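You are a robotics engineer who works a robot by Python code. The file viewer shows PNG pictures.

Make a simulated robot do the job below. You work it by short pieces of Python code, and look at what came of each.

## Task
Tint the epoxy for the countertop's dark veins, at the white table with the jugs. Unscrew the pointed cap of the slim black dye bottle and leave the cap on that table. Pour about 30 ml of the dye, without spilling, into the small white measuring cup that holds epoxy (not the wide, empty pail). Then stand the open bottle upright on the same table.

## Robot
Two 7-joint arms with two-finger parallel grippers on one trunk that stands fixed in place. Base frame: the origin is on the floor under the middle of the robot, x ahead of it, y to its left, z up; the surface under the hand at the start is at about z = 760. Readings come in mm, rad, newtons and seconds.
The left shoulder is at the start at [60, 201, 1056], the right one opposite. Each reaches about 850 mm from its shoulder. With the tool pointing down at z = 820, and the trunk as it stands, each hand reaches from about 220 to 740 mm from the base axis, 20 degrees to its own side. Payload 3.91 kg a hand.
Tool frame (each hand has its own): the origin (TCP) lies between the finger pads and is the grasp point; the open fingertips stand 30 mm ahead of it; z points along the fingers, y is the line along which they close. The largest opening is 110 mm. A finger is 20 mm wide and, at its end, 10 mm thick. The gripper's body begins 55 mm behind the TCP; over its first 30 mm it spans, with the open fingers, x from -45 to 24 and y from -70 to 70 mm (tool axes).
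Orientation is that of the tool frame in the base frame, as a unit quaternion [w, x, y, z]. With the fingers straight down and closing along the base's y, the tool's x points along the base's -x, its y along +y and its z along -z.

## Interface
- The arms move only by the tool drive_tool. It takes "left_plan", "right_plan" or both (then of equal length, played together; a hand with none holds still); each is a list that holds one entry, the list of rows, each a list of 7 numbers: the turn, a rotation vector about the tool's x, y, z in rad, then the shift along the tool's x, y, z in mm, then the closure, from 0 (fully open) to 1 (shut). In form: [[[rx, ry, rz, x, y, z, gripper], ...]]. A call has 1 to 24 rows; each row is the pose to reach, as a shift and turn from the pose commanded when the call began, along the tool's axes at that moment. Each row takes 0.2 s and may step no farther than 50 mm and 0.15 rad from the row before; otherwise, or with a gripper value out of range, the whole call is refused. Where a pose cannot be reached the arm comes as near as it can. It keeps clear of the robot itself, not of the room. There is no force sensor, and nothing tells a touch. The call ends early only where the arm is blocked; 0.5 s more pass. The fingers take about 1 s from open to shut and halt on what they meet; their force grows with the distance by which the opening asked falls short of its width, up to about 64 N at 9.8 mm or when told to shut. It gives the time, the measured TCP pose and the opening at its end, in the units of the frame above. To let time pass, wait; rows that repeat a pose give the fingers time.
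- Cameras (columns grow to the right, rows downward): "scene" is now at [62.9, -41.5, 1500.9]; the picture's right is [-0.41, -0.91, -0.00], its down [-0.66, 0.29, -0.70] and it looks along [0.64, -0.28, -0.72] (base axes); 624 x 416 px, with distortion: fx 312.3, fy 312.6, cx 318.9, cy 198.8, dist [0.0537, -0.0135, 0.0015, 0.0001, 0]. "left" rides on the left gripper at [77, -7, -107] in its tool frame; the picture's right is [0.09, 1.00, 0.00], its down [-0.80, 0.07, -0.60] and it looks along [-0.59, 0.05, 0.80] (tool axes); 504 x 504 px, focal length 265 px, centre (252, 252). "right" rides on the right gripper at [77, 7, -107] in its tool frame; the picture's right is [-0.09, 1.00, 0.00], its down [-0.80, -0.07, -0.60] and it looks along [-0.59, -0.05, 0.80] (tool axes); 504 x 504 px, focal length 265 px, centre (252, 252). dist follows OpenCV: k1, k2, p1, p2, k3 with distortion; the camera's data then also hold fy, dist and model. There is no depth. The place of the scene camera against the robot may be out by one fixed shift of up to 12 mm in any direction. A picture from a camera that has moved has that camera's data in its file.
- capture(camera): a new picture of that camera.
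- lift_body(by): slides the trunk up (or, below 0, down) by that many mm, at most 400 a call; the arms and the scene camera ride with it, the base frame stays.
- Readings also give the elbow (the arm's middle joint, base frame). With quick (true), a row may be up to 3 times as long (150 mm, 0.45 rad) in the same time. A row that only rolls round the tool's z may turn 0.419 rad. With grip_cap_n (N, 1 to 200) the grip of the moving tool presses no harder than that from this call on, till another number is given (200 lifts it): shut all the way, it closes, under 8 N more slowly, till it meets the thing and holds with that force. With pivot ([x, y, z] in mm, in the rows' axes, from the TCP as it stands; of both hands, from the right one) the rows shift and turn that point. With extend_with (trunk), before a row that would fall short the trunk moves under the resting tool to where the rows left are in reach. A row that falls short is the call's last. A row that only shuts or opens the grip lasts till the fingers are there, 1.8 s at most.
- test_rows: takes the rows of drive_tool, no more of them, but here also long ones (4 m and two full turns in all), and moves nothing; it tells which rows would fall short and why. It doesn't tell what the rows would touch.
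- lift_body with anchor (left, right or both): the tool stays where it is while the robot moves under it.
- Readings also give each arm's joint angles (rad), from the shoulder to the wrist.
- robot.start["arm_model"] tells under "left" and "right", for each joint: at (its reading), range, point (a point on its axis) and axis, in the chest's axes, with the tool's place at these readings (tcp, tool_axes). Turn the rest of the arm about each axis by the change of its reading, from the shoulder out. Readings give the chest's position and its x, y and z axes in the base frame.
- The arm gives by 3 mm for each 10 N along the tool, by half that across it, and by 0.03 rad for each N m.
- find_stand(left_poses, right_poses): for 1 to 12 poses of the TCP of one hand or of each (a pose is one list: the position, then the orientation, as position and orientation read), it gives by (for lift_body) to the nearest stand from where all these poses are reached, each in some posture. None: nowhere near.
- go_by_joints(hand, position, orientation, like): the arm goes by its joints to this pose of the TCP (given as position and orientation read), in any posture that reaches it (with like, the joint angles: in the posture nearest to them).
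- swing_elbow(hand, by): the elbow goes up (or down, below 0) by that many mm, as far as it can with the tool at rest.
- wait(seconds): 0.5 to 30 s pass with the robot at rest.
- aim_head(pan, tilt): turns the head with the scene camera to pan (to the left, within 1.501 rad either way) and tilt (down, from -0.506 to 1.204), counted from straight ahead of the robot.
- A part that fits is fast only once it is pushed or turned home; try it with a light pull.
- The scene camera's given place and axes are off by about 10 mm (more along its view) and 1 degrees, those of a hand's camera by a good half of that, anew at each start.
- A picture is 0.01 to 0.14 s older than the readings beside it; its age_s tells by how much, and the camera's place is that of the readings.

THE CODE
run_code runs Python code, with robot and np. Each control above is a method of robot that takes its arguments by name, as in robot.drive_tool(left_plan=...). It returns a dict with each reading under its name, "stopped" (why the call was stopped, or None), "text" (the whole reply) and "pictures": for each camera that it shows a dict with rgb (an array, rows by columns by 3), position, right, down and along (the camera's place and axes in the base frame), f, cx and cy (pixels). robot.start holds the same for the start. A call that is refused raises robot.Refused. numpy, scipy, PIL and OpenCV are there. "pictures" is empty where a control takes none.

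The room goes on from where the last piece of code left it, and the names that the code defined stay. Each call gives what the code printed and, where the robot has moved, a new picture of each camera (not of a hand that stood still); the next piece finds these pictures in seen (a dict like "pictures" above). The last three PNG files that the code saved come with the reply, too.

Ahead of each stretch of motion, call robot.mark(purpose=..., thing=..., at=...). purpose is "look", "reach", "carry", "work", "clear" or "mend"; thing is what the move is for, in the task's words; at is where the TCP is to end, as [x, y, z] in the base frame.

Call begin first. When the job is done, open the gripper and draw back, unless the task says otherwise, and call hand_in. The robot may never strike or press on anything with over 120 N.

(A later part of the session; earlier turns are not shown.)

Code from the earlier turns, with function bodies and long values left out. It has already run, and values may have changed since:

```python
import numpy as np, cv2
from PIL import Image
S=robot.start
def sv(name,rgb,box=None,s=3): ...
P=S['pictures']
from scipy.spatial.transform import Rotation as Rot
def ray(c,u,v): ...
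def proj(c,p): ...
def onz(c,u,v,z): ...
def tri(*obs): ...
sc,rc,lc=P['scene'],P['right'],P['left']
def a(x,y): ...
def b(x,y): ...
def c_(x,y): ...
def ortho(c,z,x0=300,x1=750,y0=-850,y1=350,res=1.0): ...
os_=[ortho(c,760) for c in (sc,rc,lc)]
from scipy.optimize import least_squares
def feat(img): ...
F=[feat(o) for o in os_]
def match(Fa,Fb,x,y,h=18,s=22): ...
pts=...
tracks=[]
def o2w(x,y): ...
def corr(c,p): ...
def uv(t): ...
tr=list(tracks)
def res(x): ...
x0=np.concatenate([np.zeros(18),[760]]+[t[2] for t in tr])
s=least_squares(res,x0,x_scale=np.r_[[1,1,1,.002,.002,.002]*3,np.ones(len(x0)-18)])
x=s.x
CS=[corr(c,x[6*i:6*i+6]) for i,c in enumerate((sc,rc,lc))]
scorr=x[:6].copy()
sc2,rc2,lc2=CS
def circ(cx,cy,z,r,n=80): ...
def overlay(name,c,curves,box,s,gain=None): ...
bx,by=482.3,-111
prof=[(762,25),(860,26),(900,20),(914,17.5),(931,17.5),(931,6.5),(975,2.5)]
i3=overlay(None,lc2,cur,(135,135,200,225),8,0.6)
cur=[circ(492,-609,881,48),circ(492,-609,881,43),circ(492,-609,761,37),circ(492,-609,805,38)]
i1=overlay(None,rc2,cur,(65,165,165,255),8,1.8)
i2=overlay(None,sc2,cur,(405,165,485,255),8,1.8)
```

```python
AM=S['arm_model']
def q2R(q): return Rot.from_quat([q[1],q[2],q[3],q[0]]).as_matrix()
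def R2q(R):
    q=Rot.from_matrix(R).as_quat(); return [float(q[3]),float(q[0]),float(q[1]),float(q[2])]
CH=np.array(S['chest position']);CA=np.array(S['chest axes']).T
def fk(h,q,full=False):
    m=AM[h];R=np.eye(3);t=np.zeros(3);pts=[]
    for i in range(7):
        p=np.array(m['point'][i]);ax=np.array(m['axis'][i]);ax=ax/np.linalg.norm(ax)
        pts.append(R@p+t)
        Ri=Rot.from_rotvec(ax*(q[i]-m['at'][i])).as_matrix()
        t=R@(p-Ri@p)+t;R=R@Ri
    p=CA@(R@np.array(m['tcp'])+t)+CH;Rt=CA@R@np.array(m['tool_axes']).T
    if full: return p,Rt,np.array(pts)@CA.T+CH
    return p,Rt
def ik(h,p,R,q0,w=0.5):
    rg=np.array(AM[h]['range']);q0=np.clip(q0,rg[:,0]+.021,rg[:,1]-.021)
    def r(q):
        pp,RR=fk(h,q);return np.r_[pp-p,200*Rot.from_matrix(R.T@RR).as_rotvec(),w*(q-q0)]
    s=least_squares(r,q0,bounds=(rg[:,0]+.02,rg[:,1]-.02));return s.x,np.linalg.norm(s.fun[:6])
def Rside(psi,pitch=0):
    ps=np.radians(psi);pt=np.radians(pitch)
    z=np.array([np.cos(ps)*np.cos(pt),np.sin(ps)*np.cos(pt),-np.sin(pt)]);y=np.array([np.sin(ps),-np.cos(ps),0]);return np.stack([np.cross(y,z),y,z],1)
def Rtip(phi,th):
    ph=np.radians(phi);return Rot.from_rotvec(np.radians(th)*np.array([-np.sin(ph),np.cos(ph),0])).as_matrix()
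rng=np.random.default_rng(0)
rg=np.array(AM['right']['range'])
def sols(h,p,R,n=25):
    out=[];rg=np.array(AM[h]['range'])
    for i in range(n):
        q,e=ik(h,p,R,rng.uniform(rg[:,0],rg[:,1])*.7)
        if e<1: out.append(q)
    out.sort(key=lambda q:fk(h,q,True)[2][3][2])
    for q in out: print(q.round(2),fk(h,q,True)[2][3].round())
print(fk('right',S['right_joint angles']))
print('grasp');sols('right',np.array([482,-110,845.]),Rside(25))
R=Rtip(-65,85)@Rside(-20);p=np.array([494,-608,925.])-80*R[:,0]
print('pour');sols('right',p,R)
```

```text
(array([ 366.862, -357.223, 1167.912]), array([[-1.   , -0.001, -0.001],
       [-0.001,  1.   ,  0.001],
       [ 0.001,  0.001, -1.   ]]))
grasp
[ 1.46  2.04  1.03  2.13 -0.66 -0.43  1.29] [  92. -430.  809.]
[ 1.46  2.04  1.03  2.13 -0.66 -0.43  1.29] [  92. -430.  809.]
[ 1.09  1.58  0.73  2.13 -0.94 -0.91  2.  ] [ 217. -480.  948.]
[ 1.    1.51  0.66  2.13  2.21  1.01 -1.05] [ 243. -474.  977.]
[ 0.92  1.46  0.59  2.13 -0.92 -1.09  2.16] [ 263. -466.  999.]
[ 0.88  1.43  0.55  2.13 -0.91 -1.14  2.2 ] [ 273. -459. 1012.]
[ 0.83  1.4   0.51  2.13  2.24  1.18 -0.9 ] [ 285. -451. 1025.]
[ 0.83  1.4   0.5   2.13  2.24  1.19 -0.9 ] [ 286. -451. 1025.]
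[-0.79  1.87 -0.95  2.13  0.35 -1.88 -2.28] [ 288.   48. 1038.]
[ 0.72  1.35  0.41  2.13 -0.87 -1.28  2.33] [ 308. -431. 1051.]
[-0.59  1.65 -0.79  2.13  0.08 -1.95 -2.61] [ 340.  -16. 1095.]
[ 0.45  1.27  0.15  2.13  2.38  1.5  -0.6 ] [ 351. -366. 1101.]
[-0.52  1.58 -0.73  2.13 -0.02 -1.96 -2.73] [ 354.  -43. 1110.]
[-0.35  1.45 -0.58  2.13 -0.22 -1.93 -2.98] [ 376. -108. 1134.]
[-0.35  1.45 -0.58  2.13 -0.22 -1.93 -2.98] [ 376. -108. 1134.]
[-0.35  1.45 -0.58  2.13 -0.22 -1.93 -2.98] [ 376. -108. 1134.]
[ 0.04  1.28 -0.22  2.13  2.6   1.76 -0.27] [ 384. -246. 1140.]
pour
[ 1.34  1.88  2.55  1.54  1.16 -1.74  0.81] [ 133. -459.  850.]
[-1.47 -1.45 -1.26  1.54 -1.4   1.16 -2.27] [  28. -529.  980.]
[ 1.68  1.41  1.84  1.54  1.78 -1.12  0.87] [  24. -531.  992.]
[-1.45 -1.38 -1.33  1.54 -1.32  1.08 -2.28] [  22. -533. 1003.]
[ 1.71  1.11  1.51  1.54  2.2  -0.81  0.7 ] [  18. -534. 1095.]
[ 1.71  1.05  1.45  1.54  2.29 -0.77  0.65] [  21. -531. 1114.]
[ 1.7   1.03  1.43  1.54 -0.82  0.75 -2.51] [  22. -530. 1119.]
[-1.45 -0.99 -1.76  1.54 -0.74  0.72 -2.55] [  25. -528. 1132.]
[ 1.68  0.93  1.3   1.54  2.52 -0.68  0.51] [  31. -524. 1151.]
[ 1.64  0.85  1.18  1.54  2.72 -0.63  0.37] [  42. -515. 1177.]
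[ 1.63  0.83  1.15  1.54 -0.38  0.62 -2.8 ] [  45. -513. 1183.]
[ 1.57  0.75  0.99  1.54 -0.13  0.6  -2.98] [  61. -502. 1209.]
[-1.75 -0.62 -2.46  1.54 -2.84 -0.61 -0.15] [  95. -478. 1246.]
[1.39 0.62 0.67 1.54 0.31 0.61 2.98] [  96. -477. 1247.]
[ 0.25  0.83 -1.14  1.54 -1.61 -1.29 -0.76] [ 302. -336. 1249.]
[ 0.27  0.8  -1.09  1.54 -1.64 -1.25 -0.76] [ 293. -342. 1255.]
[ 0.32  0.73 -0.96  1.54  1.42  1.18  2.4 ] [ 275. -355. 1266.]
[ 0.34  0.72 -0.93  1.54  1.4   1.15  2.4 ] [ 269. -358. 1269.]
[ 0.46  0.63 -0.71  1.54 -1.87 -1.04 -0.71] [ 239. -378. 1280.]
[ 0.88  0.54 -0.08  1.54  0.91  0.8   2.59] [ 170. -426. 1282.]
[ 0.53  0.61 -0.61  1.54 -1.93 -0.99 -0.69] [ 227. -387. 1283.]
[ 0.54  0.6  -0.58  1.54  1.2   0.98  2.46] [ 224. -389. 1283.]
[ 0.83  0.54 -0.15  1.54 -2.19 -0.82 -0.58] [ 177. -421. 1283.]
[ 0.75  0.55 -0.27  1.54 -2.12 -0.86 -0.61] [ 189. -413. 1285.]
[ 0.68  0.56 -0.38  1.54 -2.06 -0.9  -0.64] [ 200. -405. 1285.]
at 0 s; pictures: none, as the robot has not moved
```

```python
CMD={h:(np.array(S[h+'_position'],float),q2R(S[h+'_orientation'])) for h in('left','right')}
GR={'left':0.,'right':0.}
def mkrows(h,poses,grips=None):
    p0,R0=CMD[h];rows=[]
    for i,(p,R) in enumerate(poses):
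        g=GR[h] if grips is None else (grips if np.isscalar(grips) else grips[i])
        rows.append([float(v) for v in np.r_[Rot.from_matrix(R0.T@R).as_rotvec(),R0.T@(np.array(p)-p0),g]])
    return rows
def Rint(Ra,Rb,s): return Ra@Rot.from_rotvec(s*Rot.from_matrix(Ra.T@Rb).as_rotvec()).as_matrix()
B0=np.array([482,-110,848.])
Rg=Rside(25);ppre=B0-100*Rg[:,2]
qs=np.array(S['right_joint angles'])
qpre,e=ik('right',ppre,Rg,np.array([.9,1.4,.55,2.3,-.9,-1.1,2.2]));print(qpre,e,fk('right',qpre,True)[2].round())
path=[]
for s in np.linspace(0,1,11)[1:]:
    p,R,J=fk('right',qs+s*(qpre-qs),True);path.append((p,R));print(round(s,1),p.round(),R[:,2].round(2),R[:,0].round(2),J[3].round())
def pourpose(lip,psi,phi,th,m=79,d=8,rn=12):
    R=Rtip(phi,th)@Rside(psi)
    off=Rtip(phi,th)@np.array([rn*np.cos(np.radians(phi)),rn*np.sin(np.radians(phi)),0])+R@np.array([m,0,d])
    return np.array(lip)-off,R
for psi,phi in((-50,0),(-60,-15),(-35,15),(-20,-65)):
    seq=path[1::2]+[(B0-8*Rg[:,2],Rg),(np.array([440,-200,870.]),Rg),(np.array([420,-450,900.]),Rside(psi))]+[pourpose([490,-608,z],psi,phi,t) for t,z in((30,980),(60,940),(75,920),(95,905))]
    r=robot.test_rows(right_plan=[mkrows('right',seq)]);print(psi,phi,r['text'])
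    q=qpre
    for p,R in seq[5:]:
        q,e=ik('right',p,R,q);print('   ',q.round(2),round(e,1),fk('right',q,True)[2][3].round())
```

```text
[ 1.106  1.373  0.373  2.336 -1.173 -1.217  2.182] 0.0007955937052148118 [[  60. -146.  904.]
 [  60. -201. 1055.]
 [ 105. -291. 1043.]
 [ 209. -502. 1016.]
 [ 208. -418.  962.]
 [ 206. -239.  848.]
 [ 269. -209.  848.]]
0.1 [ 414. -375. 1092.] [ 0.05 -0.07 -1.  ] [-0.98  0.19 -0.06] [ 103. -327. 1366.]
0.2 [ 446. -385. 1013.] [ 0.1  -0.09 -0.99] [-0.93  0.35 -0.13] [ 144. -343. 1350.]
0.3 [ 463. -382.  934.] [ 0.18 -0.07 -0.98] [-0.85  0.49 -0.19] [ 180. -363. 1326.]
0.4 [ 467. -362.  863.] [ 0.26  0.02 -0.97] [-0.75  0.63 -0.19] [ 210. -386. 1295.]
0.5 [ 461. -328.  804.] [ 0.35  0.15 -0.93] [-0.63  0.77 -0.11] [ 231. -411. 1258.]
0.6 [ 447. -281.  766.] [ 0.45  0.31 -0.84] [-0.48  0.87  0.06] [ 244. -436. 1215.]
0.7 [ 430. -230.  753.] [ 0.56  0.45 -0.7 ] [-0.32  0.89  0.33] [ 247. -459. 1168.]
0.8 [ 415. -184.  766.] [ 0.67  0.55 -0.49] [-0.15  0.76  0.64] [ 242. -479. 1118.]
0.9 [ 402. -156.  800.] [ 0.8   0.55 -0.25] [-0.03  0.45  0.89] [ 229. -493. 1067.]
1.0 [ 391. -152.  848.] [ 0.91  0.42 -0.  ] [0. 0. 1.] [ 209. -502. 1016.]
-50 0 right hand would fall short: row 5, 9 (row 5: the arm would meet the robot's body; short by 14.0 mm and 0.14 rad; another posture of the arm reaches the last pose; with extend_with the robot looks for a place from which the rows are in reach)
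    [ 0.9   1.42  0.55  2.16 -0.92 -1.14  2.19] 0.0 [ 268. -464. 1013.]
    [ 1.12  1.17  0.48  2.25 -1.16 -1.08  2.44] 0.0 [ 197. -509. 1081.]
    [ 1.31  1.26  0.83  2.22 -0.3  -1.85  2.08] 0.0 [ 144. -528. 1046.]
    [ 1.45  0.83  0.92  1.95  0.25 -1.1   1.77] 0.0 [  89. -512. 1183.]
    [ 1.33  0.69  0.85  1.9   0.8  -1.05  1.17] 0.0 [ 111. -486. 1229.]
    [ 1.24  0.68  0.82  1.82  1.04 -1.13  0.84] 0.0 [ 130. -480. 1233.]
    [ 1.1   0.72  0.79  1.66  1.26 -1.35  0.43] 0.0 [ 162. -474. 1226.]
-60 -15 right hand would fall short: row 5 (row 5: the arm would meet the robot's body; short by 14.0 mm and 0.14 rad; another posture of the arm reaches the last pose; with extend_with the robot looks for a place from which the rows are in reach)
    [ 0.9   1.42  0.55  2.16 -0.92 -1.14  2.19] 0.0 [ 268. -464. 1013.]
    [ 1.12  1.17  0.48  2.25 -1.16 -1.08  2.44] 0.0 [ 197. -509. 1081.]
    [ 1.32  1.47  1.01  2.15 -0.36 -1.99  1.84] 0.0 [ 143. -519.  977.]
    [ 1.52  1.18  1.31  1.93  0.29 -1.45  1.4 ] 0.0 [  78. -538. 1068.]
    [ 1.44  1.07  1.35  1.84  0.78 -1.57  0.95] 0.0 [  99. -533. 1105.]
    [ 1.35  1.05  1.33  1.73  0.95 -1.67  0.72] 0.0 [ 123. -527. 1115.]
    [ 1.2   1.04  1.27  1.5   1.11 -1.85  0.41] 0.0 [ 166. -515. 1121.]
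-35 15 right hand would fall short: row 5, 9, 10 (row 5: the arm would meet the robot's body; short by 14.0 mm and 0.14 rad; another posture of the arm reaches the last pose; with extend_with the robot looks for a place from which the rows are in reach)
    [ 0.9   1.42  0.55  2.16 -0.92 -1.14  2.19] 0.0 [ 268. -464. 1013.]
    [ 1.12  1.17  0.48  2.25 -1.16 -1.08  2.44] 0.0 [ 197. -509. 1081.]
    [ 1.37  1.09  0.69  2.26 -0.46 -1.59  2.27] 0.0 [ 120. -530. 1102.]
    [ 1.39  0.66  0.6   1.91 -0.16 -0.77  2.2 ] 0.0 [  98. -484. 1236.]
    [ 1.05  0.5   0.26  1.89  0.43 -0.56  1.56] 0.0 [ 141. -434. 1286.]
    [ 0.86  0.49  0.11  1.84  0.85 -0.57  1.07] 0.0 [ 164. -415. 1295.]
    [ 0.74  0.52  0.11  1.74  1.3  -0.78  0.45] 0.0 [ 184. -407. 1292.]
-20 -65 right hand would fall short: row 5, 9, 10, 11, 12 (row 5: the arm would meet the robot's body; short by 14.0 mm and 0.14 rad; another posture of the arm reaches the last pose; with extend_with the robot looks for a place from which the rows are in reach)
    [ 0.9   1.42  0.55  2.16 -0.92 -1.14  2.19] 0.0 [ 268. -464. 1013.]
    [ 1.12  1.17  0.48  2.25 -1.16 -1.08  2.44] 0.0 [ 197. -509. 1081.]
    [ 1.44  0.96  0.58  2.22 -0.74 -1.33  2.5 ] 0.0 [  97. -525. 1143.]
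    [ 1.66  0.8   0.97  1.89 -0.59 -0.41  2.98] 0.0 [  39. -508. 1194.]
    [ 1.68  0.73  1.05  1.79 -0.14  0.12  2.98] 0.0 [  35. -497. 1216.]
    [1.58 0.66 0.91 1.67 0.11 0.4  2.98] 0.0 [  59. -487. 1234.]
    [1.19 0.58 0.34 1.43 0.52 0.88 2.98] 0.0 [ 130. -459. 1261.]
at 0 s; pictures: scene
```

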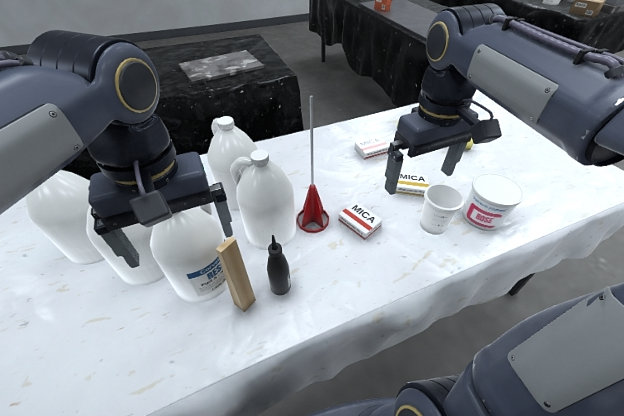

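```python
def bez(pts,s):
    pts=[np.array(p,float) for p in pts]
    while len(pts)>1: pts=[(1-s)*a_+s*b_ for a_,b_ in zip(pts[:-1],pts[1:])]
    return pts[0]
def Rrpy(psi,pitch,roll): return Rside(psi,pitch)@Rot.from_rotvec([0,0,np.radians(roll)]).as_matrix()
p0,R0=CMD['right']
print(np.degrees(Rot.from_matrix(R0.T@Rside(40)).as_rotvec()))
for psi_g in (25,35,45,55):
    Rg=Rside(psi_g);ppre=B0-85*Rg[:,2]
    def way(s):
        return bez([p0,[420,-330,1000],B0-140*Rg[:,2]+[30,-20,30],ppre],s),Rrpy(psi_g,90*(1-s),-(180-psi_g)*(1-s))
    assert np.linalg.norm(way(0)[1]-R0)<.02,(way(0)[1])
    base=[way(s) for s in np.linspace(0,1,9)[1:]]+[(B0-8*Rg[:,2],Rg),(np.array([450,-200,870.]),Rside(20))]
    for psi,phi in((-50,-5),(-60,-15)):
        seq=base+[(np.array([440,-400,900.]),Rside(psi/2))]+[pourpose([490,-608,z],psi,phi,t) for t,z in((30,980),(60,940),(75,920),(95,905))]
        r=robot.test_rows(right_plan=[mkrows('right',seq)]);print(psi_g,psi,phi,r['text'])
    q=qs
    for p,R in base:
        q,e=ik('right',p,R,q);print('   ',p.round(),q.round(2),round(e,1),fk('right',q,True)[2][3].round(),fk('right',q,True)[2][5].round())
```

```text
[-104.202   37.685  103.862]
25 -50 -5 right hand would fall short: row 8, 12, 13, 14, 15 (row 8: the arm would meet the robot's body; short by 13.0 mm and 0.209 rad; another posture of the arm reaches the last pose; with extend_with the robot looks for a place from which the rows are in reach)
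25 -60 -15 right hand would fall short: row 8 (row 8: the arm would meet the robot's body; short by 13.0 mm and 0.209 rad; another posture of the arm reaches the last pose; with extend_with the robot looks for a place from which the rows are in reach)
    [ 384. -343. 1107.] [ 0.23 -0.04  0.01  1.76 -0.23  1.2   0.15] 0.0 [  46. -314. 1373.] [ 347. -360. 1308.]
    [ 393. -319. 1051.] [ 0.27 -0.05 -0.03  1.99 -0.08  0.82  0.37] 0.0 [  43. -312. 1374.] [ 322. -353. 1240.]
    [ 397. -290. 1001.] [ 0.3  -0.01 -0.07  2.2   0.28  0.44  0.33] 0.0 [  57. -316. 1373.] [ 294. -338. 1171.]
    [ 399. -258.  956.] [ 0.35  0.13 -0.09  2.38  1.58  0.32 -0.68] 0.0 [ 101. -330. 1365.] [ 267. -319. 1101.]
    [ 398. -225.  918.] [ 0.32  0.39 -0.19  2.49  2.25  0.74 -1.11] 0.0 [ 184. -346. 1334.] [ 244. -297. 1032.]
    [ 398. -193.  887.] [ 0.45  0.74 -0.09  2.51  2.36  1.17 -1.08] 0.0 [ 264. -380. 1256.] [ 226. -273.  966.]
    [ 400. -166.  863.] [ 0.59  1.05  0.03  2.44  2.29  1.44 -0.97] 0.0 [ 304. -412. 1156.] [ 218. -251.  903.]
    [ 405. -146.  848.] [ 0.69  1.28  0.1   2.31  2.12  1.57 -0.76] 0.0 [ 311. -427. 1074.] [ 219. -233.  848.]
    [ 475. -113.  848.] [ 0.57  1.28  0.25  2.16  2.32  1.43 -0.69] 0.0 [ 334. -397. 1086.] [ 289. -200.  848.]
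    [ 450. -200.  870.] [ 0.73  1.1   0.15  2.26  2.19  1.46 -0.58] 0.0 [ 285. -442. 1129.] [ 257. -270.  870.]
35 -50 -5 every row is in reach
35 -60 -15 every row is in reach
    [ 384. -344. 1107.] [ 0.23 -0.03  0.    1.74 -0.2   1.22  0.1 ] 0.0 [  51. -315. 1373.] [ 351. -367. 1308.]
    [ 395. -323. 1051.] [ 0.28 -0.02 -0.05  1.94 -0.01  0.88  0.25] 0.0 [  53. -315. 1373.] [ 331. -368. 1240.]
    [ 401. -296. 1001.] [ 0.34  0.04 -0.08  2.12  0.38  0.58  0.17] 0.0 [  72. -321. 1371.] [ 308. -362. 1171.]
    [ 404. -267.  956.] [ 0.5   0.17 -0.01  2.27  1.15  0.46 -0.35] 0.0 [ 110. -340. 1359.] [ 285. -350. 1101.]
    [ 405. -237.  918.] [ 0.54  0.39 -0.04  2.37  1.8   0.66 -0.81] 0.0 [ 169. -370. 1327.] [ 266. -335. 1032.]
    [ 406. -208.  887.] [ 0.64  0.66  0.01  2.39  2.01  0.95 -0.88] 0.0 [ 227. -409. 1262.] [ 251. -316.  965.]
    [ 408. -181.  863.] [ 0.75  0.94  0.09  2.33  2.    1.17 -0.79] 0.0 [ 261. -443. 1178.] [ 244. -296.  903.]
    [ 412. -159.  848.] [ 0.82  1.18  0.15  2.23  1.89  1.31 -0.59] 0.0 [ 273. -459. 1099.] [ 244. -276.  848.]
    [ 475. -115.  848.] [ 0.67  1.23  0.28  2.1   2.09  1.22 -0.58] 0.0 [ 311. -425. 1094.] [ 308. -232.  848.]
    [ 450. -200.  870.] [ 0.84  1.12  0.25  2.26  2.16  1.38 -0.64] 0.0 [ 265. -463. 1115.] [ 257. -270.  870.]
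45 -50 -5 every row is in reach
45 -60 -15 every row is in reach
    [ 385. -345. 1107.] [ 0.24 -0.01 -0.01  1.71 -0.18  1.25  0.06] 0.0 [  57. -316. 1373.] [ 357. -373. 1308.]
    [ 397. -325. 1051.] [ 0.3   0.02 -0.06  1.89  0.05  0.96  0.16] 0.0 [  66. -318. 1372.] [ 342. -381. 1240.]
    [ 406. -302. 1001.] [ 0.38  0.09 -0.08  2.04  0.4   0.72  0.09] 0.0 [  89. -327. 1367.] [ 325. -382. 1171.]
    [ 411. -276.  956.] [ 0.53  0.22 -0.02  2.15  0.91  0.62 -0.19] 0.0 [ 125. -349. 1352.] [ 309. -378. 1101.]
    [ 415. -248.  918.] [ 0.65  0.42  0.04  2.22  1.39  0.69 -0.48] 0.0 [ 169. -384. 1317.] [ 294. -369. 1032.]
    [ 417. -220.  887.] [ 0.74  0.65  0.08  2.24  1.63  0.85 -0.58] 0.0 [ 211. -422. 1261.] [ 283. -354.  965.]
    [ 419. -194.  863.] [ 0.82  0.89  0.14  2.2   1.68  1.02 -0.51] 0.0 [ 240. -453. 1190.] [ 277. -336.  903.]
    [ 422. -170.  848.] [ 0.86  1.11  0.19  2.11  1.64  1.16 -0.33] 0.0 [ 256. -469. 1119.] [ 277. -315.  848.]
    [ 476. -116.  848.] [ 0.71  1.19  0.29  2.02  1.84  1.08 -0.37] 0.0 [ 298. -436. 1104.] [ 331. -261.  848.]
    [ 450. -200.  870.] [ 0.87  1.13  0.29  2.26  2.15  1.35 -0.67] 0.0 [ 257. -470. 1109.] [ 257. -270.  870.]
55 -50 -5 every row is in reach
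55 -60 -15 every row is in reach
    [ 386. -345. 1107.] [ 0.25  0.01 -0.01  1.69 -0.16  1.29  0.03] 0.0 [  64. -318. 1372.] [ 363. -378. 1308.]
    [ 400. -328. 1051.] [ 0.32  0.06 -0.06  1.83  0.07  1.04  0.1 ] 0.0 [  80. -322. 1370.] [ 355. -392. 1240.]
    [ 411. -307. 1001.] [ 0.41  0.15 -0.08  1.94  0.39  0.86  0.05] 0.0 [ 108. -335. 1362.] [ 346. -400. 1171.]
    [ 420. -283.  956.] [ 0.53  0.29 -0.03  2.03  0.76  0.77 -0.09] 0.0 [ 144. -358. 1343.] [ 336. -402. 1101.]
    [ 426. -257.  918.] [ 0.65  0.47  0.04  2.07  1.09  0.79 -0.23] 0.0 [ 181. -391. 1307.] [ 328. -397. 1032.]
    [ 430. -231.  887.] [ 0.74  0.67  0.09  2.07  1.3   0.89 -0.27] 0.0 [ 214. -425. 1256.] [ 321. -386.  965.]
    [ 432. -205.  863.] [ 0.81  0.87  0.14  2.03  1.39  1.01 -0.21] 0.0 [ 240. -451. 1195.] [ 317. -370.  903.]
    [ 433. -180.  848.] [ 0.84  1.07  0.18  1.97  1.4   1.15 -0.07] 0.0 [ 258. -464. 1132.] [ 316. -348.  848.]
    [ 477. -117.  848.] [ 0.7   1.16  0.27  1.92  1.58  1.03 -0.13] 0.0 [ 296. -435. 1114.] [ 360. -284.  848.]
    [ 450. -200.  870.] [ 0.85  1.13  0.27  2.26  2.16  1.37 -0.65] 0.0 [ 261. -466. 1113.] [ 257. -270.  870.]
at 0 s; pictures: scene
```

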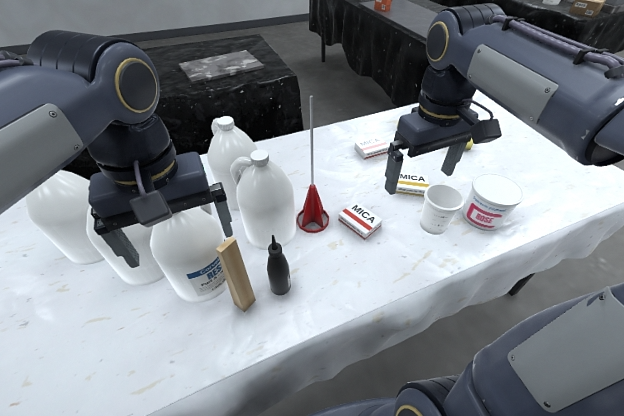

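```python
LAST={}
def ease(t,a=.2):
    v=1/(1-a)
    return v*t*t/(2*a) if t<a else (1-v*(1-t)**2/(2*a) if t>1-a else v*(t-a/2))
def steps(h,poses):
    ps=[CMD[h]]+list(poses)
    return (max(np.linalg.norm(b_[0]-a_[0]) for a_,b_ in zip(ps[:-1],ps[1:])),max(Rot.from_matrix(a_[1].T@b_[1]).magnitude() for a_,b_ in zip(ps[:-1],ps[1:])))
def pose(h,r=None):
    r=r or LAST['r'];return np.array(r[h+'_position'],float),q2R(r[h+'_orientation'])
def drive(left=None,right=None,lg=None,rg=None,quiet=False,**kw):
    a_={}
    for h,ps,g in(('left',left,lg),('right',right,rg)):
        if ps is not None: a_[h+'_plan']=[mkrows(h,ps,g)]
    r=robot.drive_tool(**a_,**kw);LAST['r']=r
    for h,ps,g in(('left',left,lg),('right',right,rg)):
        if ps is not None:
            CMD[h]=(np.array(ps[-1][0],float),ps[-1][1]);GR[h]=a_[h+'_plan'][0][-1][6]
            p,R=pose(h,r)
            if not quiet: print(h,'t',r['clock'],'at',p,'err',(p-CMD[h][0]).round(1),np.degrees(Rot.from_matrix(R@CMD[h][1].T).as_rotvec()).round(2),'w',r[h+'_width'],'q',r[h+'_joint angles'],'elb',r[h+'_elbow'])
    if r['stopped']: print('STOPPED',r['stopped'],r['text'])
    return r
def line(h,p,R,n,a=.25):
    p0,R0=CMD[h];return [(p0+(np.array(p)-p0)*ease(t,a),Rint(R0,R,ease(t,a))) for t in np.arange(1,n+1)/n]
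psi_g=40;Rg=Rside(psi_g);ppre=B0-85*Rg[:,2]
def way(s): return bez([p0,[420,-330,1000],B0-140*Rg[:,2]+[30,-20,30],ppre],s),Rrpy(psi_g,90*(1-s),-(180-psi_g)*(1-s))
n=24;ps=[way(ease(t,.15)) for t in np.arange(1,n+1)/n];print(steps('right',ps))
gs=list(np.linspace(0,.27,n))
t=robot.test_rows(right_plan=[mkrows('right',ps,gs)]);print(t['text'])
if 'every row' in t['text']:
    robot.mark(purpose='reach',thing='black dye bottle',at=[float(v) for v in B0-8*Rg[:,2]])
    r=drive(right=ps,rg=gs)
```

```text
(np.float64(24.369677098191485), 0.14236758907939565)
every row is in reach
right t 6.2 at [ 418.3 -164.5  850.4] err [1.4 0.1 2.4] [-0.17 -0.24  0.13] w 80.0 q [0.838, 1.131, 0.166, 2.18, 1.773, 1.229, -0.475] elb [264.6, -465.0, 1112.8]
at 6 s; pictures: scene, right
```

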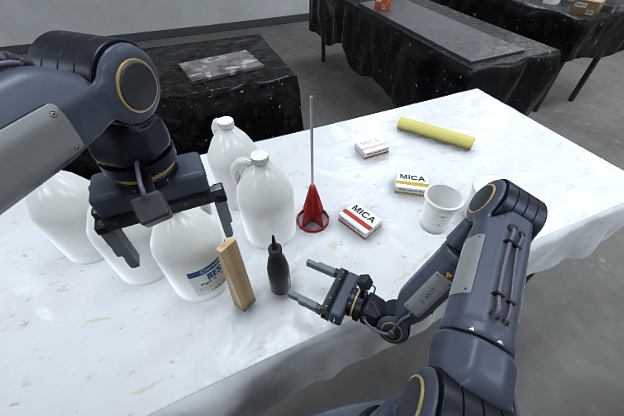

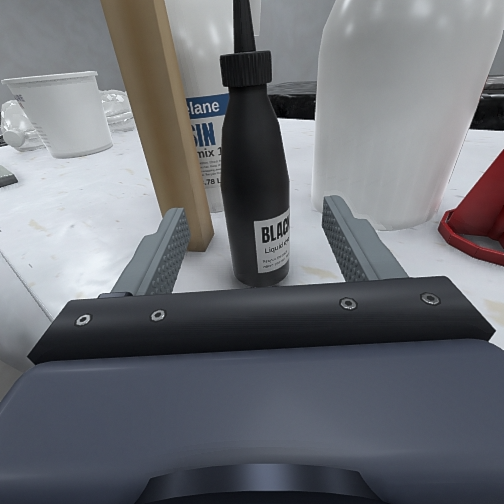

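```python
def mount(h,c,r):
    p,R=pose(h,r);return R.T@(np.array(c['position'])-p),R.T@np.stack([c['right'],c['down'],c['along']],1)
print(mount('right',rc,S),mount('right',seen['right'],LAST['r']))
MT={'right':mount('right',rc2,S),'left':mount('left',lc2,S)};print(MT)
def hcam(h,c,r=None):
    p,R=pose(h,r);t,M=MT[h];d=dict(c);d['position']=p+R@t;A=R@M;d['right'],d['down'],d['along']=A.T;return d
V1=(seen['right'],LAST['r'],seen['scene'])
c1=hcam('right',seen['right'])
bx,by=482,-110
prof=[(762,25),(850,25),(865,25),(900,18),(914,15.5),(930,15.5),(930,6.5)]
cur=[circ(bx,by,z,r) for z,r in prof]
overlay('a.png',c1,cur,(150,0,370,300),4,0.6)
sv('b.png',(255*(seen['right']['rgb']/255.)**.5),(200,0,300,120),9)
sv('c.png',seen['scene']['rgb'],(240,220,430,350),6)
```

```text
(array([  77.527,    7.613, -106.476]), array([[-0.089, -0.799, -0.595],
       [ 0.996, -0.07 , -0.054],
       [ 0.002, -0.597,  0.802]])) (array([  77.399,    6.099, -106.864]), array([[-0.087, -0.801, -0.592],
       [ 0.996, -0.07 , -0.051],
       [-0.001, -0.594,  0.805]]))
{'right': (array([  77.511,    8.107, -107.382]), array([[-0.086, -0.802, -0.592],
       [ 0.996, -0.071, -0.049],
       [-0.002, -0.594,  0.805]])), 'left': (array([  78.028,   -9.328, -105.678]), array([[ 0.085, -0.801, -0.592],
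       [ 0.996,  0.071,  0.048],
       [ 0.004, -0.594,  0.804]]))}
at 6 s; pictures: a.png, b.png, c.png
```

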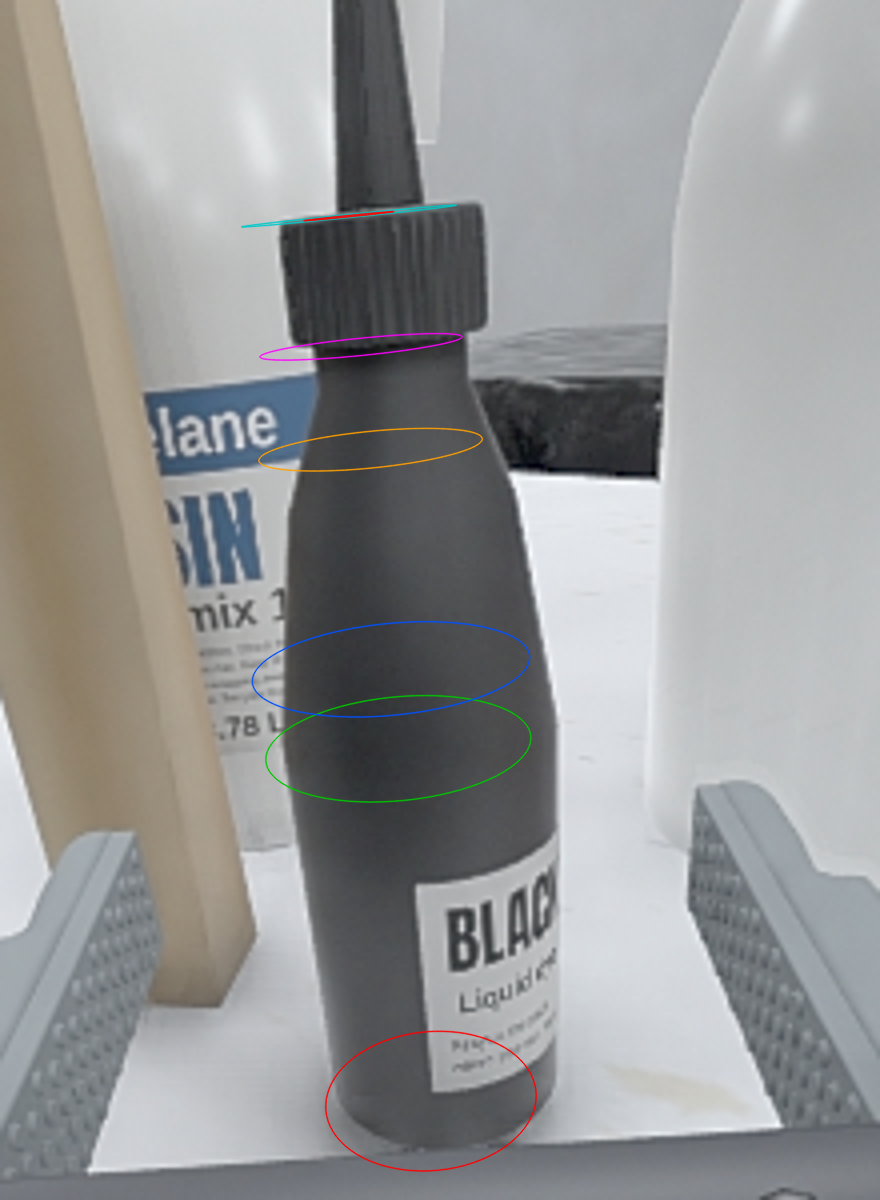

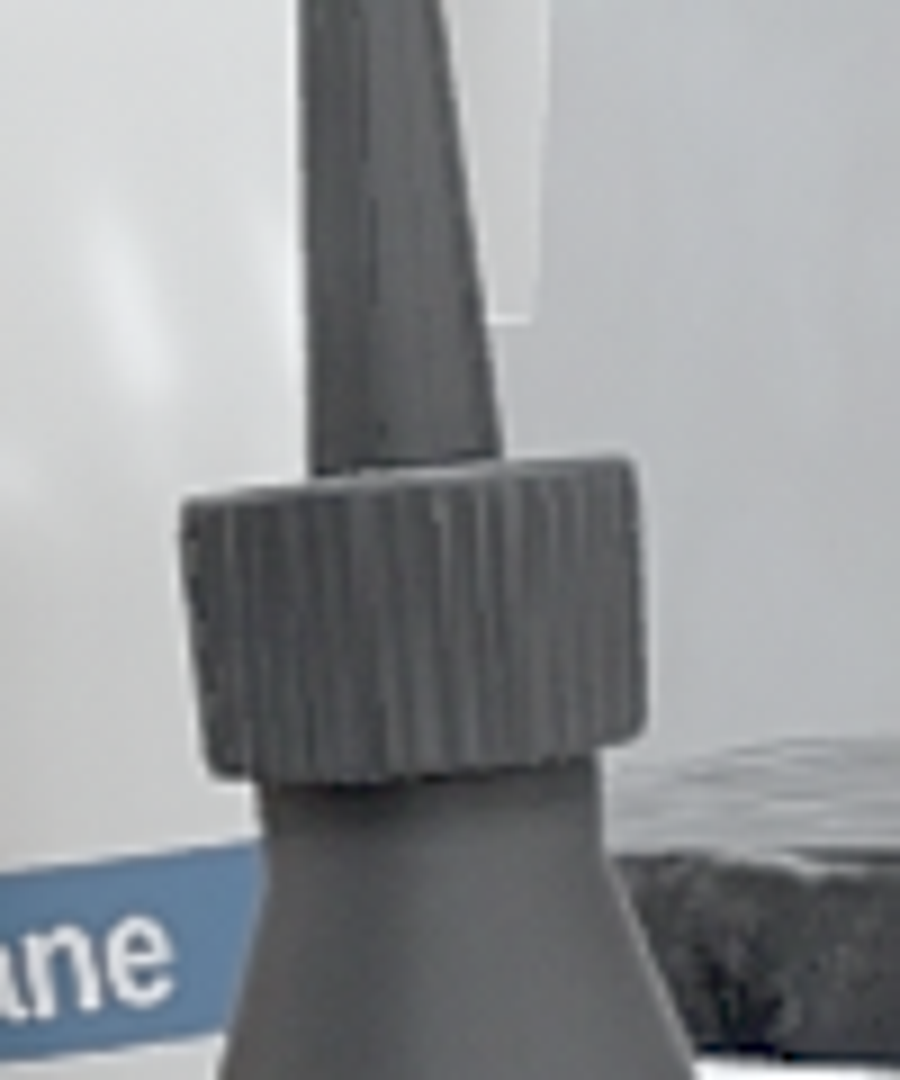

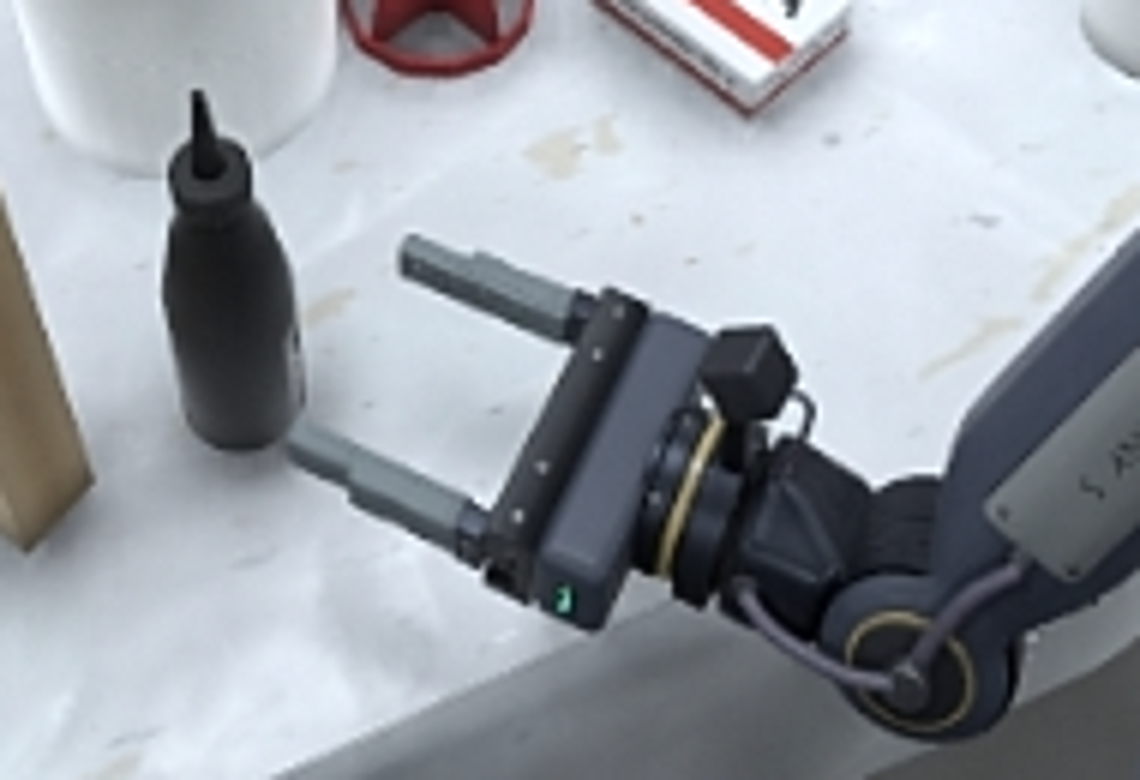

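```python
def tcam(h):
    t,M=MT[h];return dict(position=t,right=M[:,0],down=M[:,1],along=M[:,2],f=265.4,cx=252.,cy=252.)
def fing(w):
    return [np.array([[10,s*w/2,-40],[10,s*w/2,30],[-10,s*w/2,30],[-10,s*w/2,-40]]) for s in(-1,1)]+[np.array([[10,s*w/2,30],[10,s*(w/2+10),30],[10,s*(w/2+10),10]]) for s in(-1,1)]
def fov(h,rgb,w,boxes,s=10,g=.7):
    c=tcam(h);c['rgb']=rgb
    return np.hstack([overlay(None,c,fing(w),b_,s,g) for b_ in boxes])
Image.fromarray(np.vstack([fov('right',rc['rgb'],110,[(120,195,190,265),(330,180,400,250)]),fov('right',V1[0]['rgb'],80,[(140,195,210,265),(305,180,375,250)])])).save('a.png')
Image.fromarray(fov('left',lc['rgb'],110,[(110,180,180,250),(325,195,395,265)])).save('b.png')
```

```text
at 6 s; pictures: a.png, b.png
```

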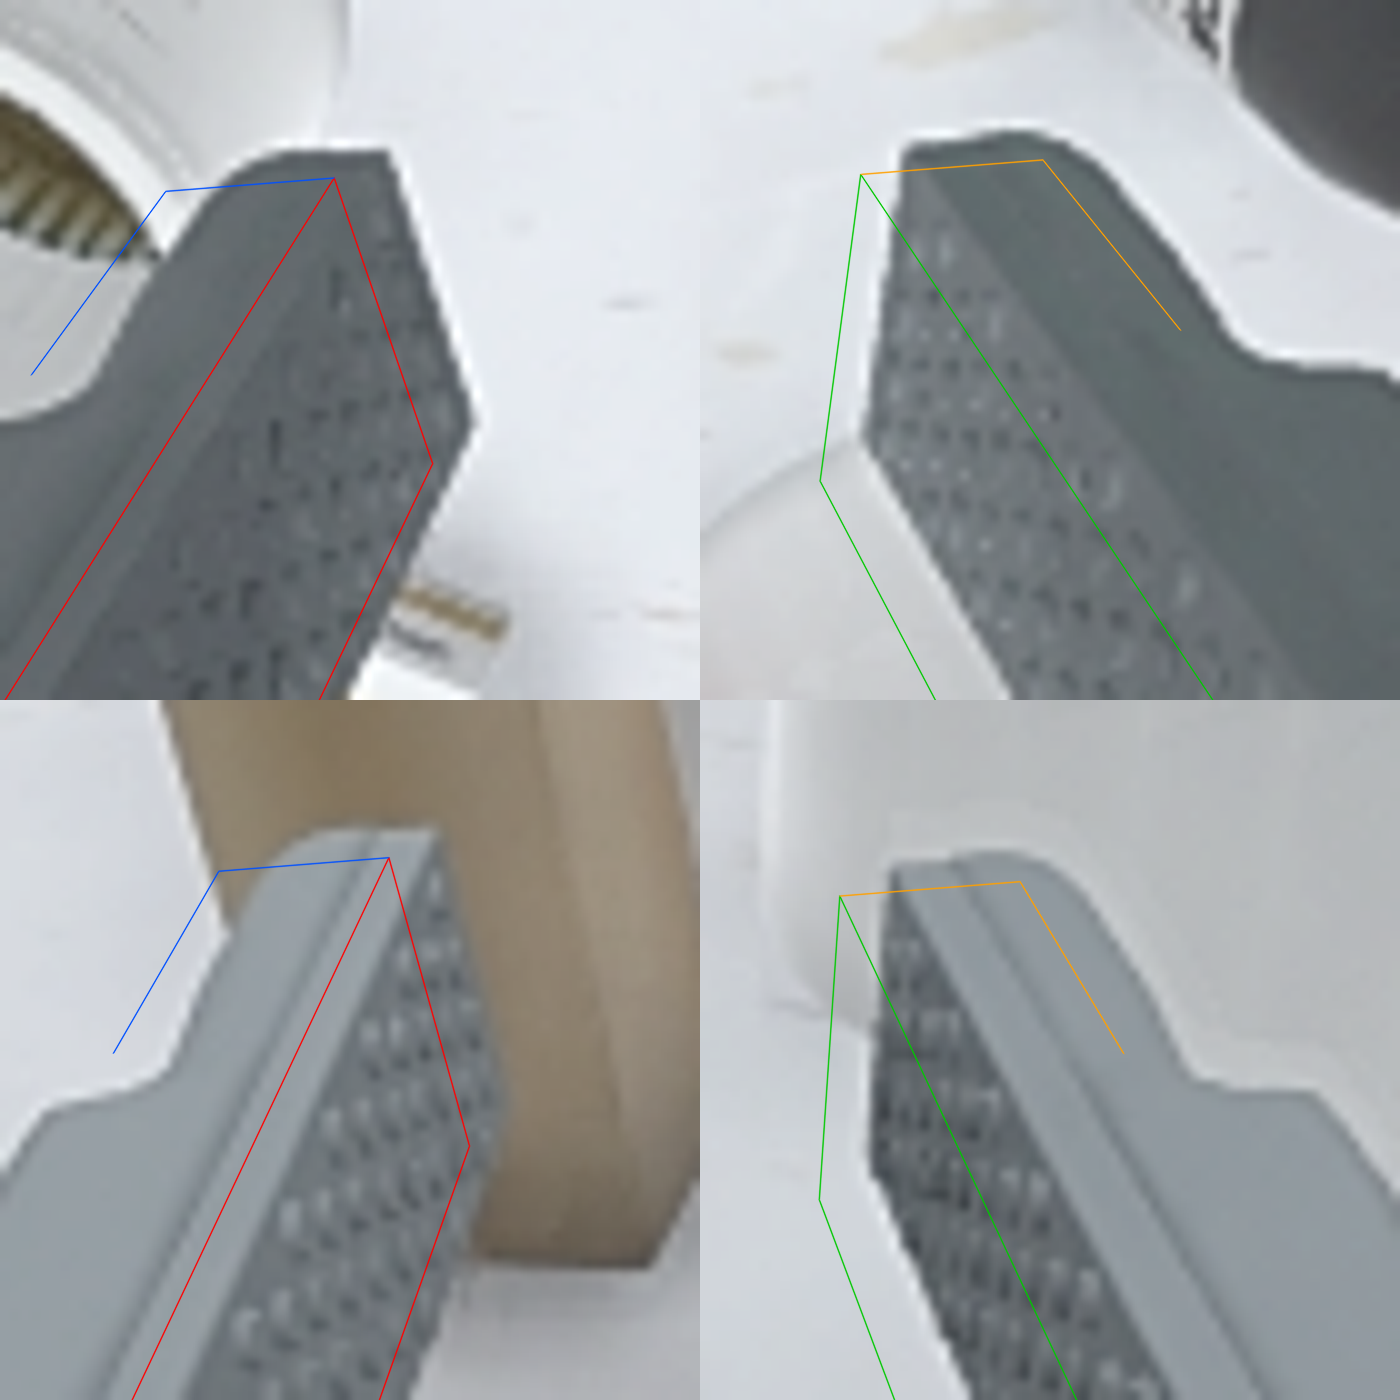

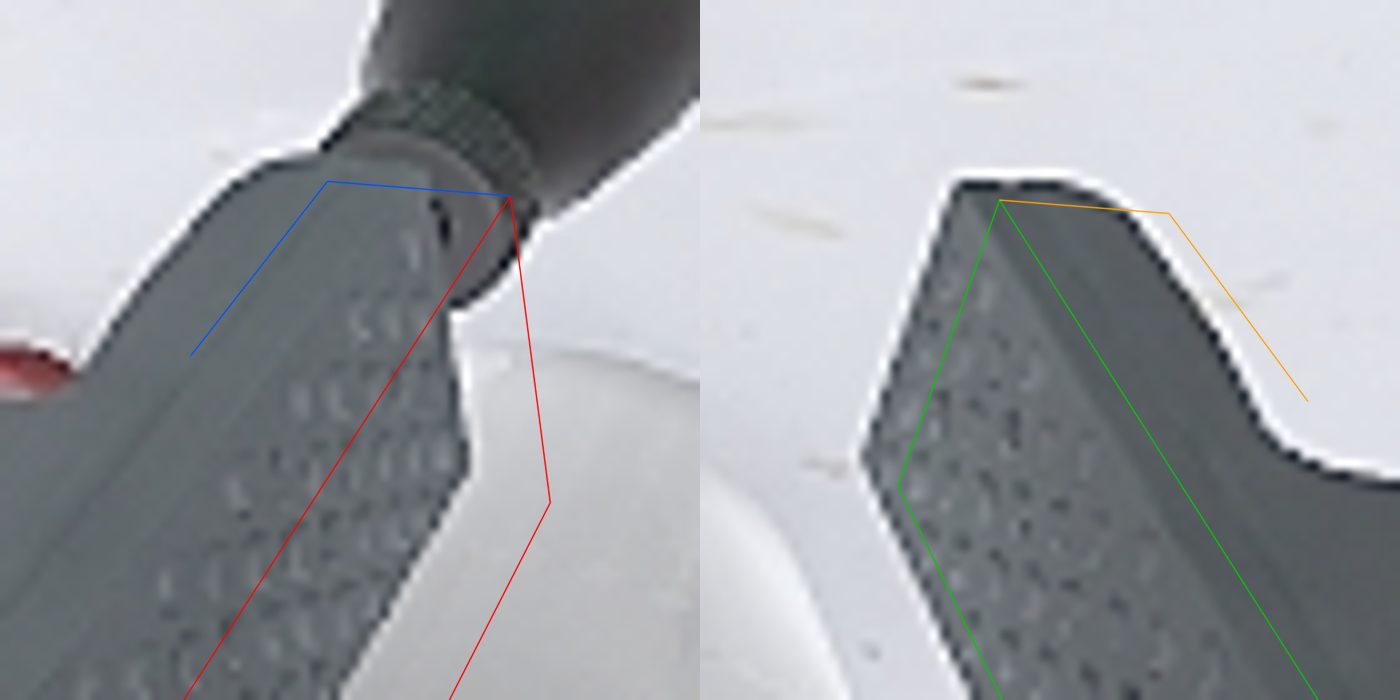

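```python
def nomM(h):
    s=1 if h=='right' else -1
    return np.array([77.3,7.*s,-106.8]),mount(h,P[h],S)[1]
def z10(box,x,y,s=10): return np.array([box[0]+x/s-.5,box[1]+y/s-.5])
FO=[('right',110,-1,1,z10((120,195),390,149)),('right',110,-1,-1,z10((120,195),477,422)),('right',110,1,1,z10((330,180),203,145)),('right',110,1,-1,z10((330,180),161,433)),
    ('right',80,-1,1,z10((140,195),439,127)),('right',80,-1,-1,z10((140,195),510,403)),('right',80,1,1,z10((305,180),192,162)),('right',80,1,-1,z10((305,180),168,457)),
    ('left',110,-1,-1,z10((110,180),473,467)),('left',110,1,1,z10((325,195),255,180)),('left',110,1,-1,z10((325,195),159,457))]
VIEWS=[('scene',sc,S),('right',rc,S),('left',lc,S),('right',V1[0],V1[1]),('scene',V1[2],V1[1])]
TR=[(dict(t),f,p) for t,f,p in tr]
TR[-5][0][3]=z10((150,0),220,1005,4)
TR.append(({0:uv(a(540,672)),1:z10((350,135),807,709),3:z10((200,0),410,476,9)},False,np.array([482,-111,930.])))
TR.append(({1:z10((350,135),763,397),3:z10((150,0),257,937,4)},True,np.array([495,-28,760.])))
SO=[(4,np.array([9.5,40,30]),z10((240,220),398,250,6)),(4,np.array([9.5,-40,30]),z10((240,220),305,420,6))]
def build(x):
    mt={}
    for i,h in((1,'right'),(2,'left')):
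        t,M=nomM(h);mt[h]=(t+x[6*i:6*i+3],Rot.from_rotvec(x[6*i+3:6*i+6]).as_matrix()@M)
    cs=[]
    for j,(h,c,r) in enumerate(VIEWS):
        if h=='scene': cs.append(corr(c,x[:6]));continue
        p,R=pose(h,r);e=x[21+6*j:27+6*j];p=p+e[:3];R=Rot.from_rotvec(e[3:]).as_matrix()@R
        t,M=mt[h];d=dict(c);d['position']=p+R@t;d['right'],d['down'],d['along']=(R@M).T;cs.append(d)
    return mt,cs
def res(x):
    mt,cs=build(x);nv=len(VIEWS);o=21+6*nv
    r=[x[0:3]/8,x[3:6]/.011,x[6:9]/3.5,x[9:12]/.006,x[12:15]/3.5,x[15:18]/.006,[(x[18]-760)/3,(x[19]-9.7)/.5,(x[20]-30)/.5],(x[21:o].reshape(-1,6)/np.array([.6]*3+[.002]*3)).ravel()]
    for h,w,sy,sx,u in FO:
        t,M=mt[h];c=dict(position=t,right=M[:,0],down=M[:,1],along=M[:,2],f=265.4,cx=252.,cy=252.)
        r.append((proj(c,np.array([sx*x[19],sy*w/2,x[20]]))[0]-u)/.4)
    for k,pt,u in SO:
        p,R=pose('right',VIEWS[k][2]);r.append((proj(cs[k],p+R@pt)[0]-u)/.8)
    for j,(t,flat,_) in enumerate(TR):
        p=x[o+3*j:o+3+3*j]
        for k,u in t.items():
            e=(proj(cs[k],p)[0]-u)/.4; r.append(e/(1+(e@e)/4)**.4)
        if flat: r.append([(p[2]-x[18])/.3])
    return np.concatenate(r)
def BA():
    global MT,CS,XB,scorr
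    nv=len(VIEWS)
    x0=np.concatenate([np.zeros(18),[760,9.7,30],np.zeros(6*nv)]+[t[2] for t in TR])
    s=least_squares(res,x0,x_scale=np.r_[[1,1,1,.002,.002,.002]*3,1,1,1,[1,1,1,.002,.002,.002]*nv,np.ones(3*len(TR))],max_nfev=60)
    XB=s.x;MT,CS=build(XB);scorr=XB[:6].copy()
    print(XB[:18].reshape(3,6),XB[18:21],s.cost);print(XB[21+6*nv:].reshape(-1,3)[-9:]);return s
s=BA();o=21+6*len(VIEWS);print(s.fun[o:o+26].round(1))
bx,by,zt=XB[-6:-3]
prof=[(762,25),(852,25),(892,18),(906,12),(915,15),(zt,15)]
cur=[circ(bx,by,z,r) for z,r in prof]
overlay('a.png',CS[3],cur,(150,0,370,300),4,0.6)
i1=overlay(None,CS[1],cur,(360,140,460,230),8,0.6);i2=overlay(None,CS[0],cur,(250,220,310,310),8,0.6);i3=overlay(None,CS[2],cur,(135,135,200,225),8,0.6)
Image.fromarray(np.hstack([i1,i2,i3])).save('b.png')
```

```text
[[-0.156 12.327  5.713 -0.007 -0.008  0.002]
 [-1.195 -2.775 -2.297 -0.009  0.004 -0.005]
 [-1.85   1.882  2.365  0.009 -0.001  0.003]] [758.969   9.479  29.927] 34.10587802180994
[[ 485.858 -109.258  973.282]
 [ 456.802   -4.32   759.009]
 [ 476.845  -37.701  759.09 ]
 [ 472.043    0.271  991.277]
 [ 481.767  -32.39  1005.2  ]
 [ 481.285    6.249  996.425]
 [ 499.147  -26.762  998.795]
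 [ 486.015 -108.974  928.79 ]
 [ 507.886  -19.179  758.922]]
[-0.9 -0.4 -0.4 -0.3  1.  -0.3  0.9  0.8  0.5  0.   0.8 -0.  -1.1  0.8 -1.  -0.5  0.4 -0.  -0.3 -0.2  0.   0.1  0.1 -0.  -1.1 -1.3]
at 6 s; pictures: a.png, b.png
```

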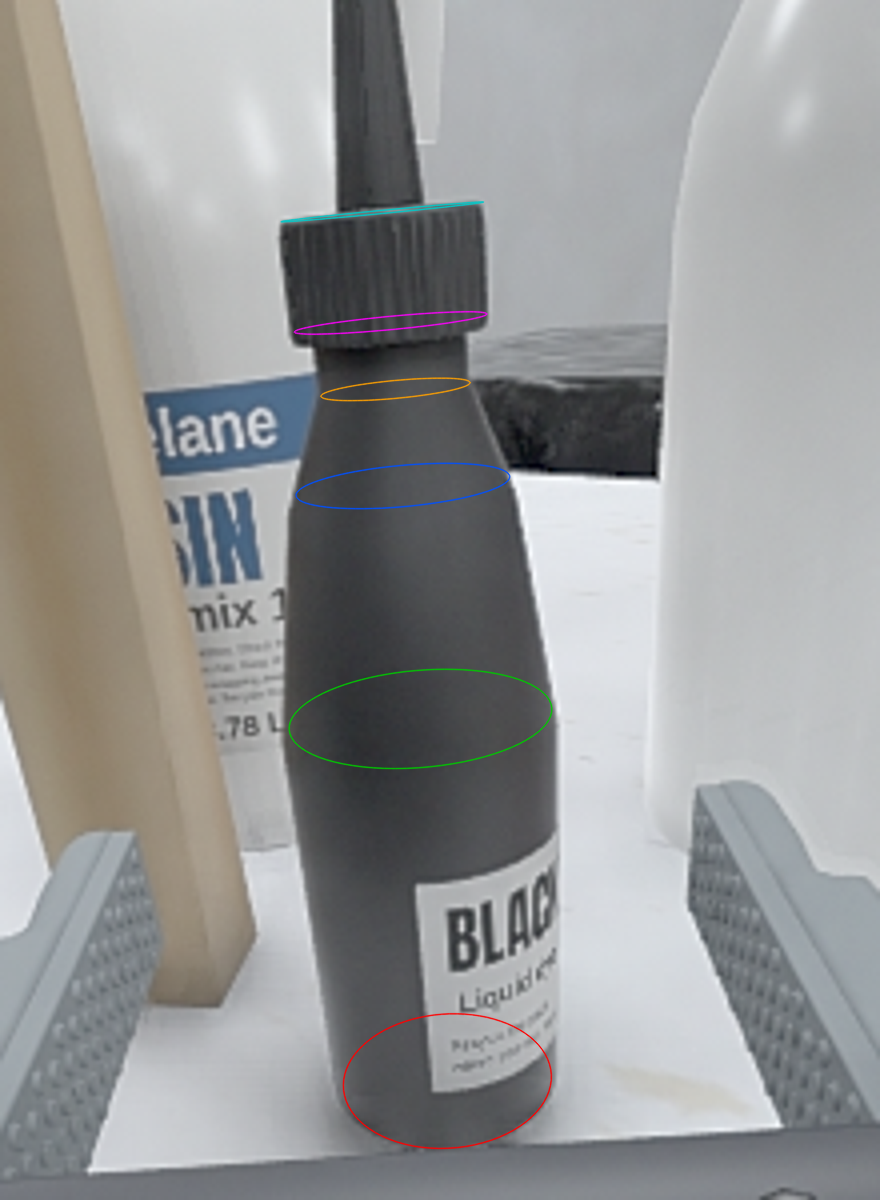

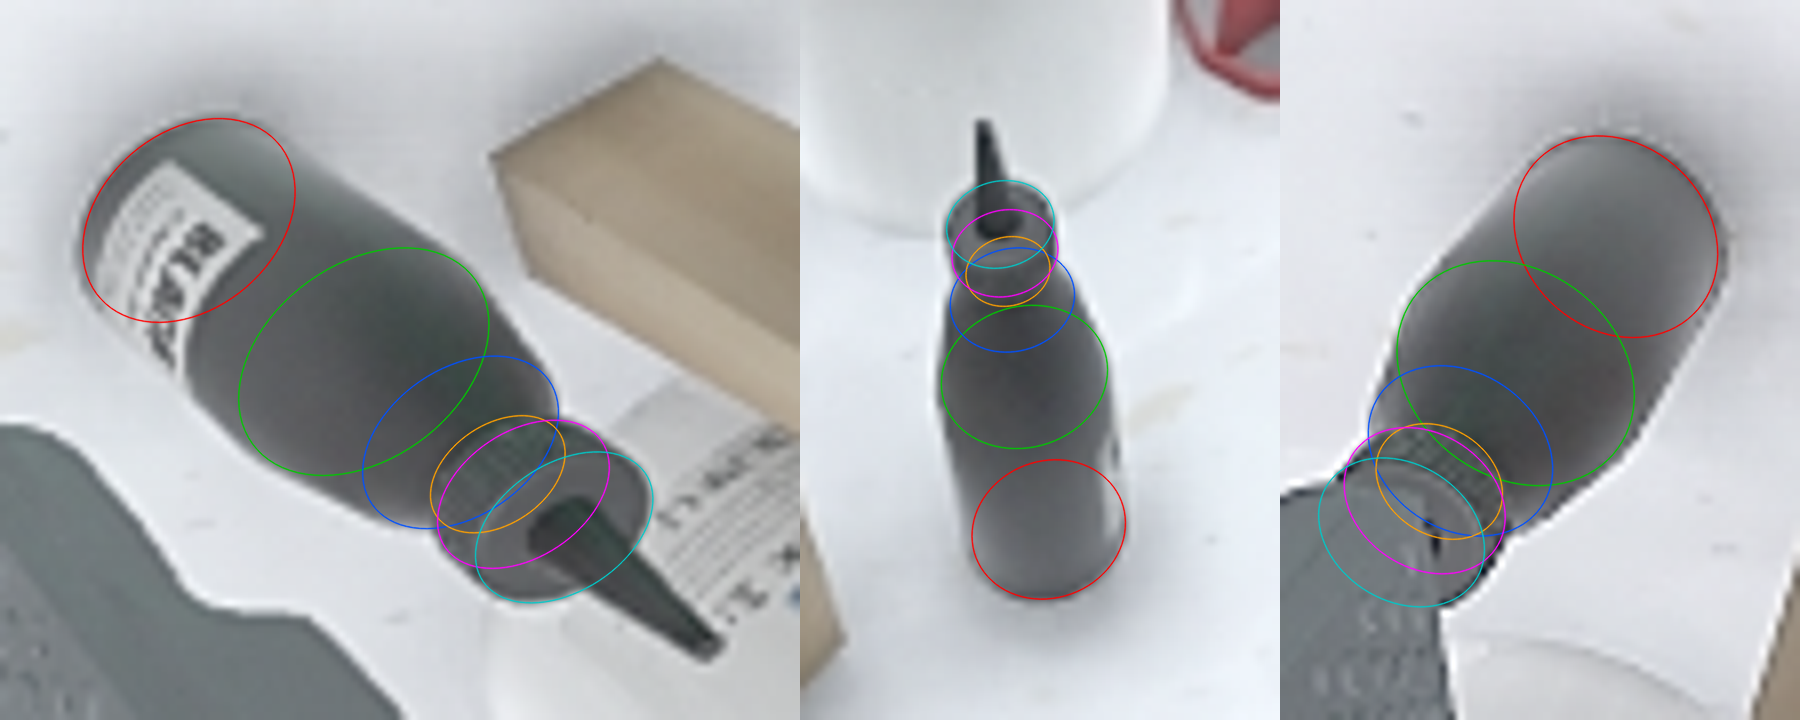

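```python
B0=np.array([485.5,-108.7,843.]);pg=B0-8*Rg[:,2]-np.array([.7,0,0])
robot.mark(purpose='reach',thing='black dye bottle',at=[float(v) for v in pg])
ps=line('right',pg,Rg,7)+[(pg,Rg)]*2
r=drive(right=ps,rg=[.27]*8+[1.],grip_cap_n=45)
```

```text
right t 9.3 at [ 479.9 -114.1  846.7] err [ 1.2 -0.3  3.7] [-0.08 -0.03  0.13] w 52.3 q [0.682, 1.215, 0.284, 2.053, 1.972, 1.14, -0.483] elb [305.6, -429.8, 1100.2]
at 9 s; pictures: scene, right
```

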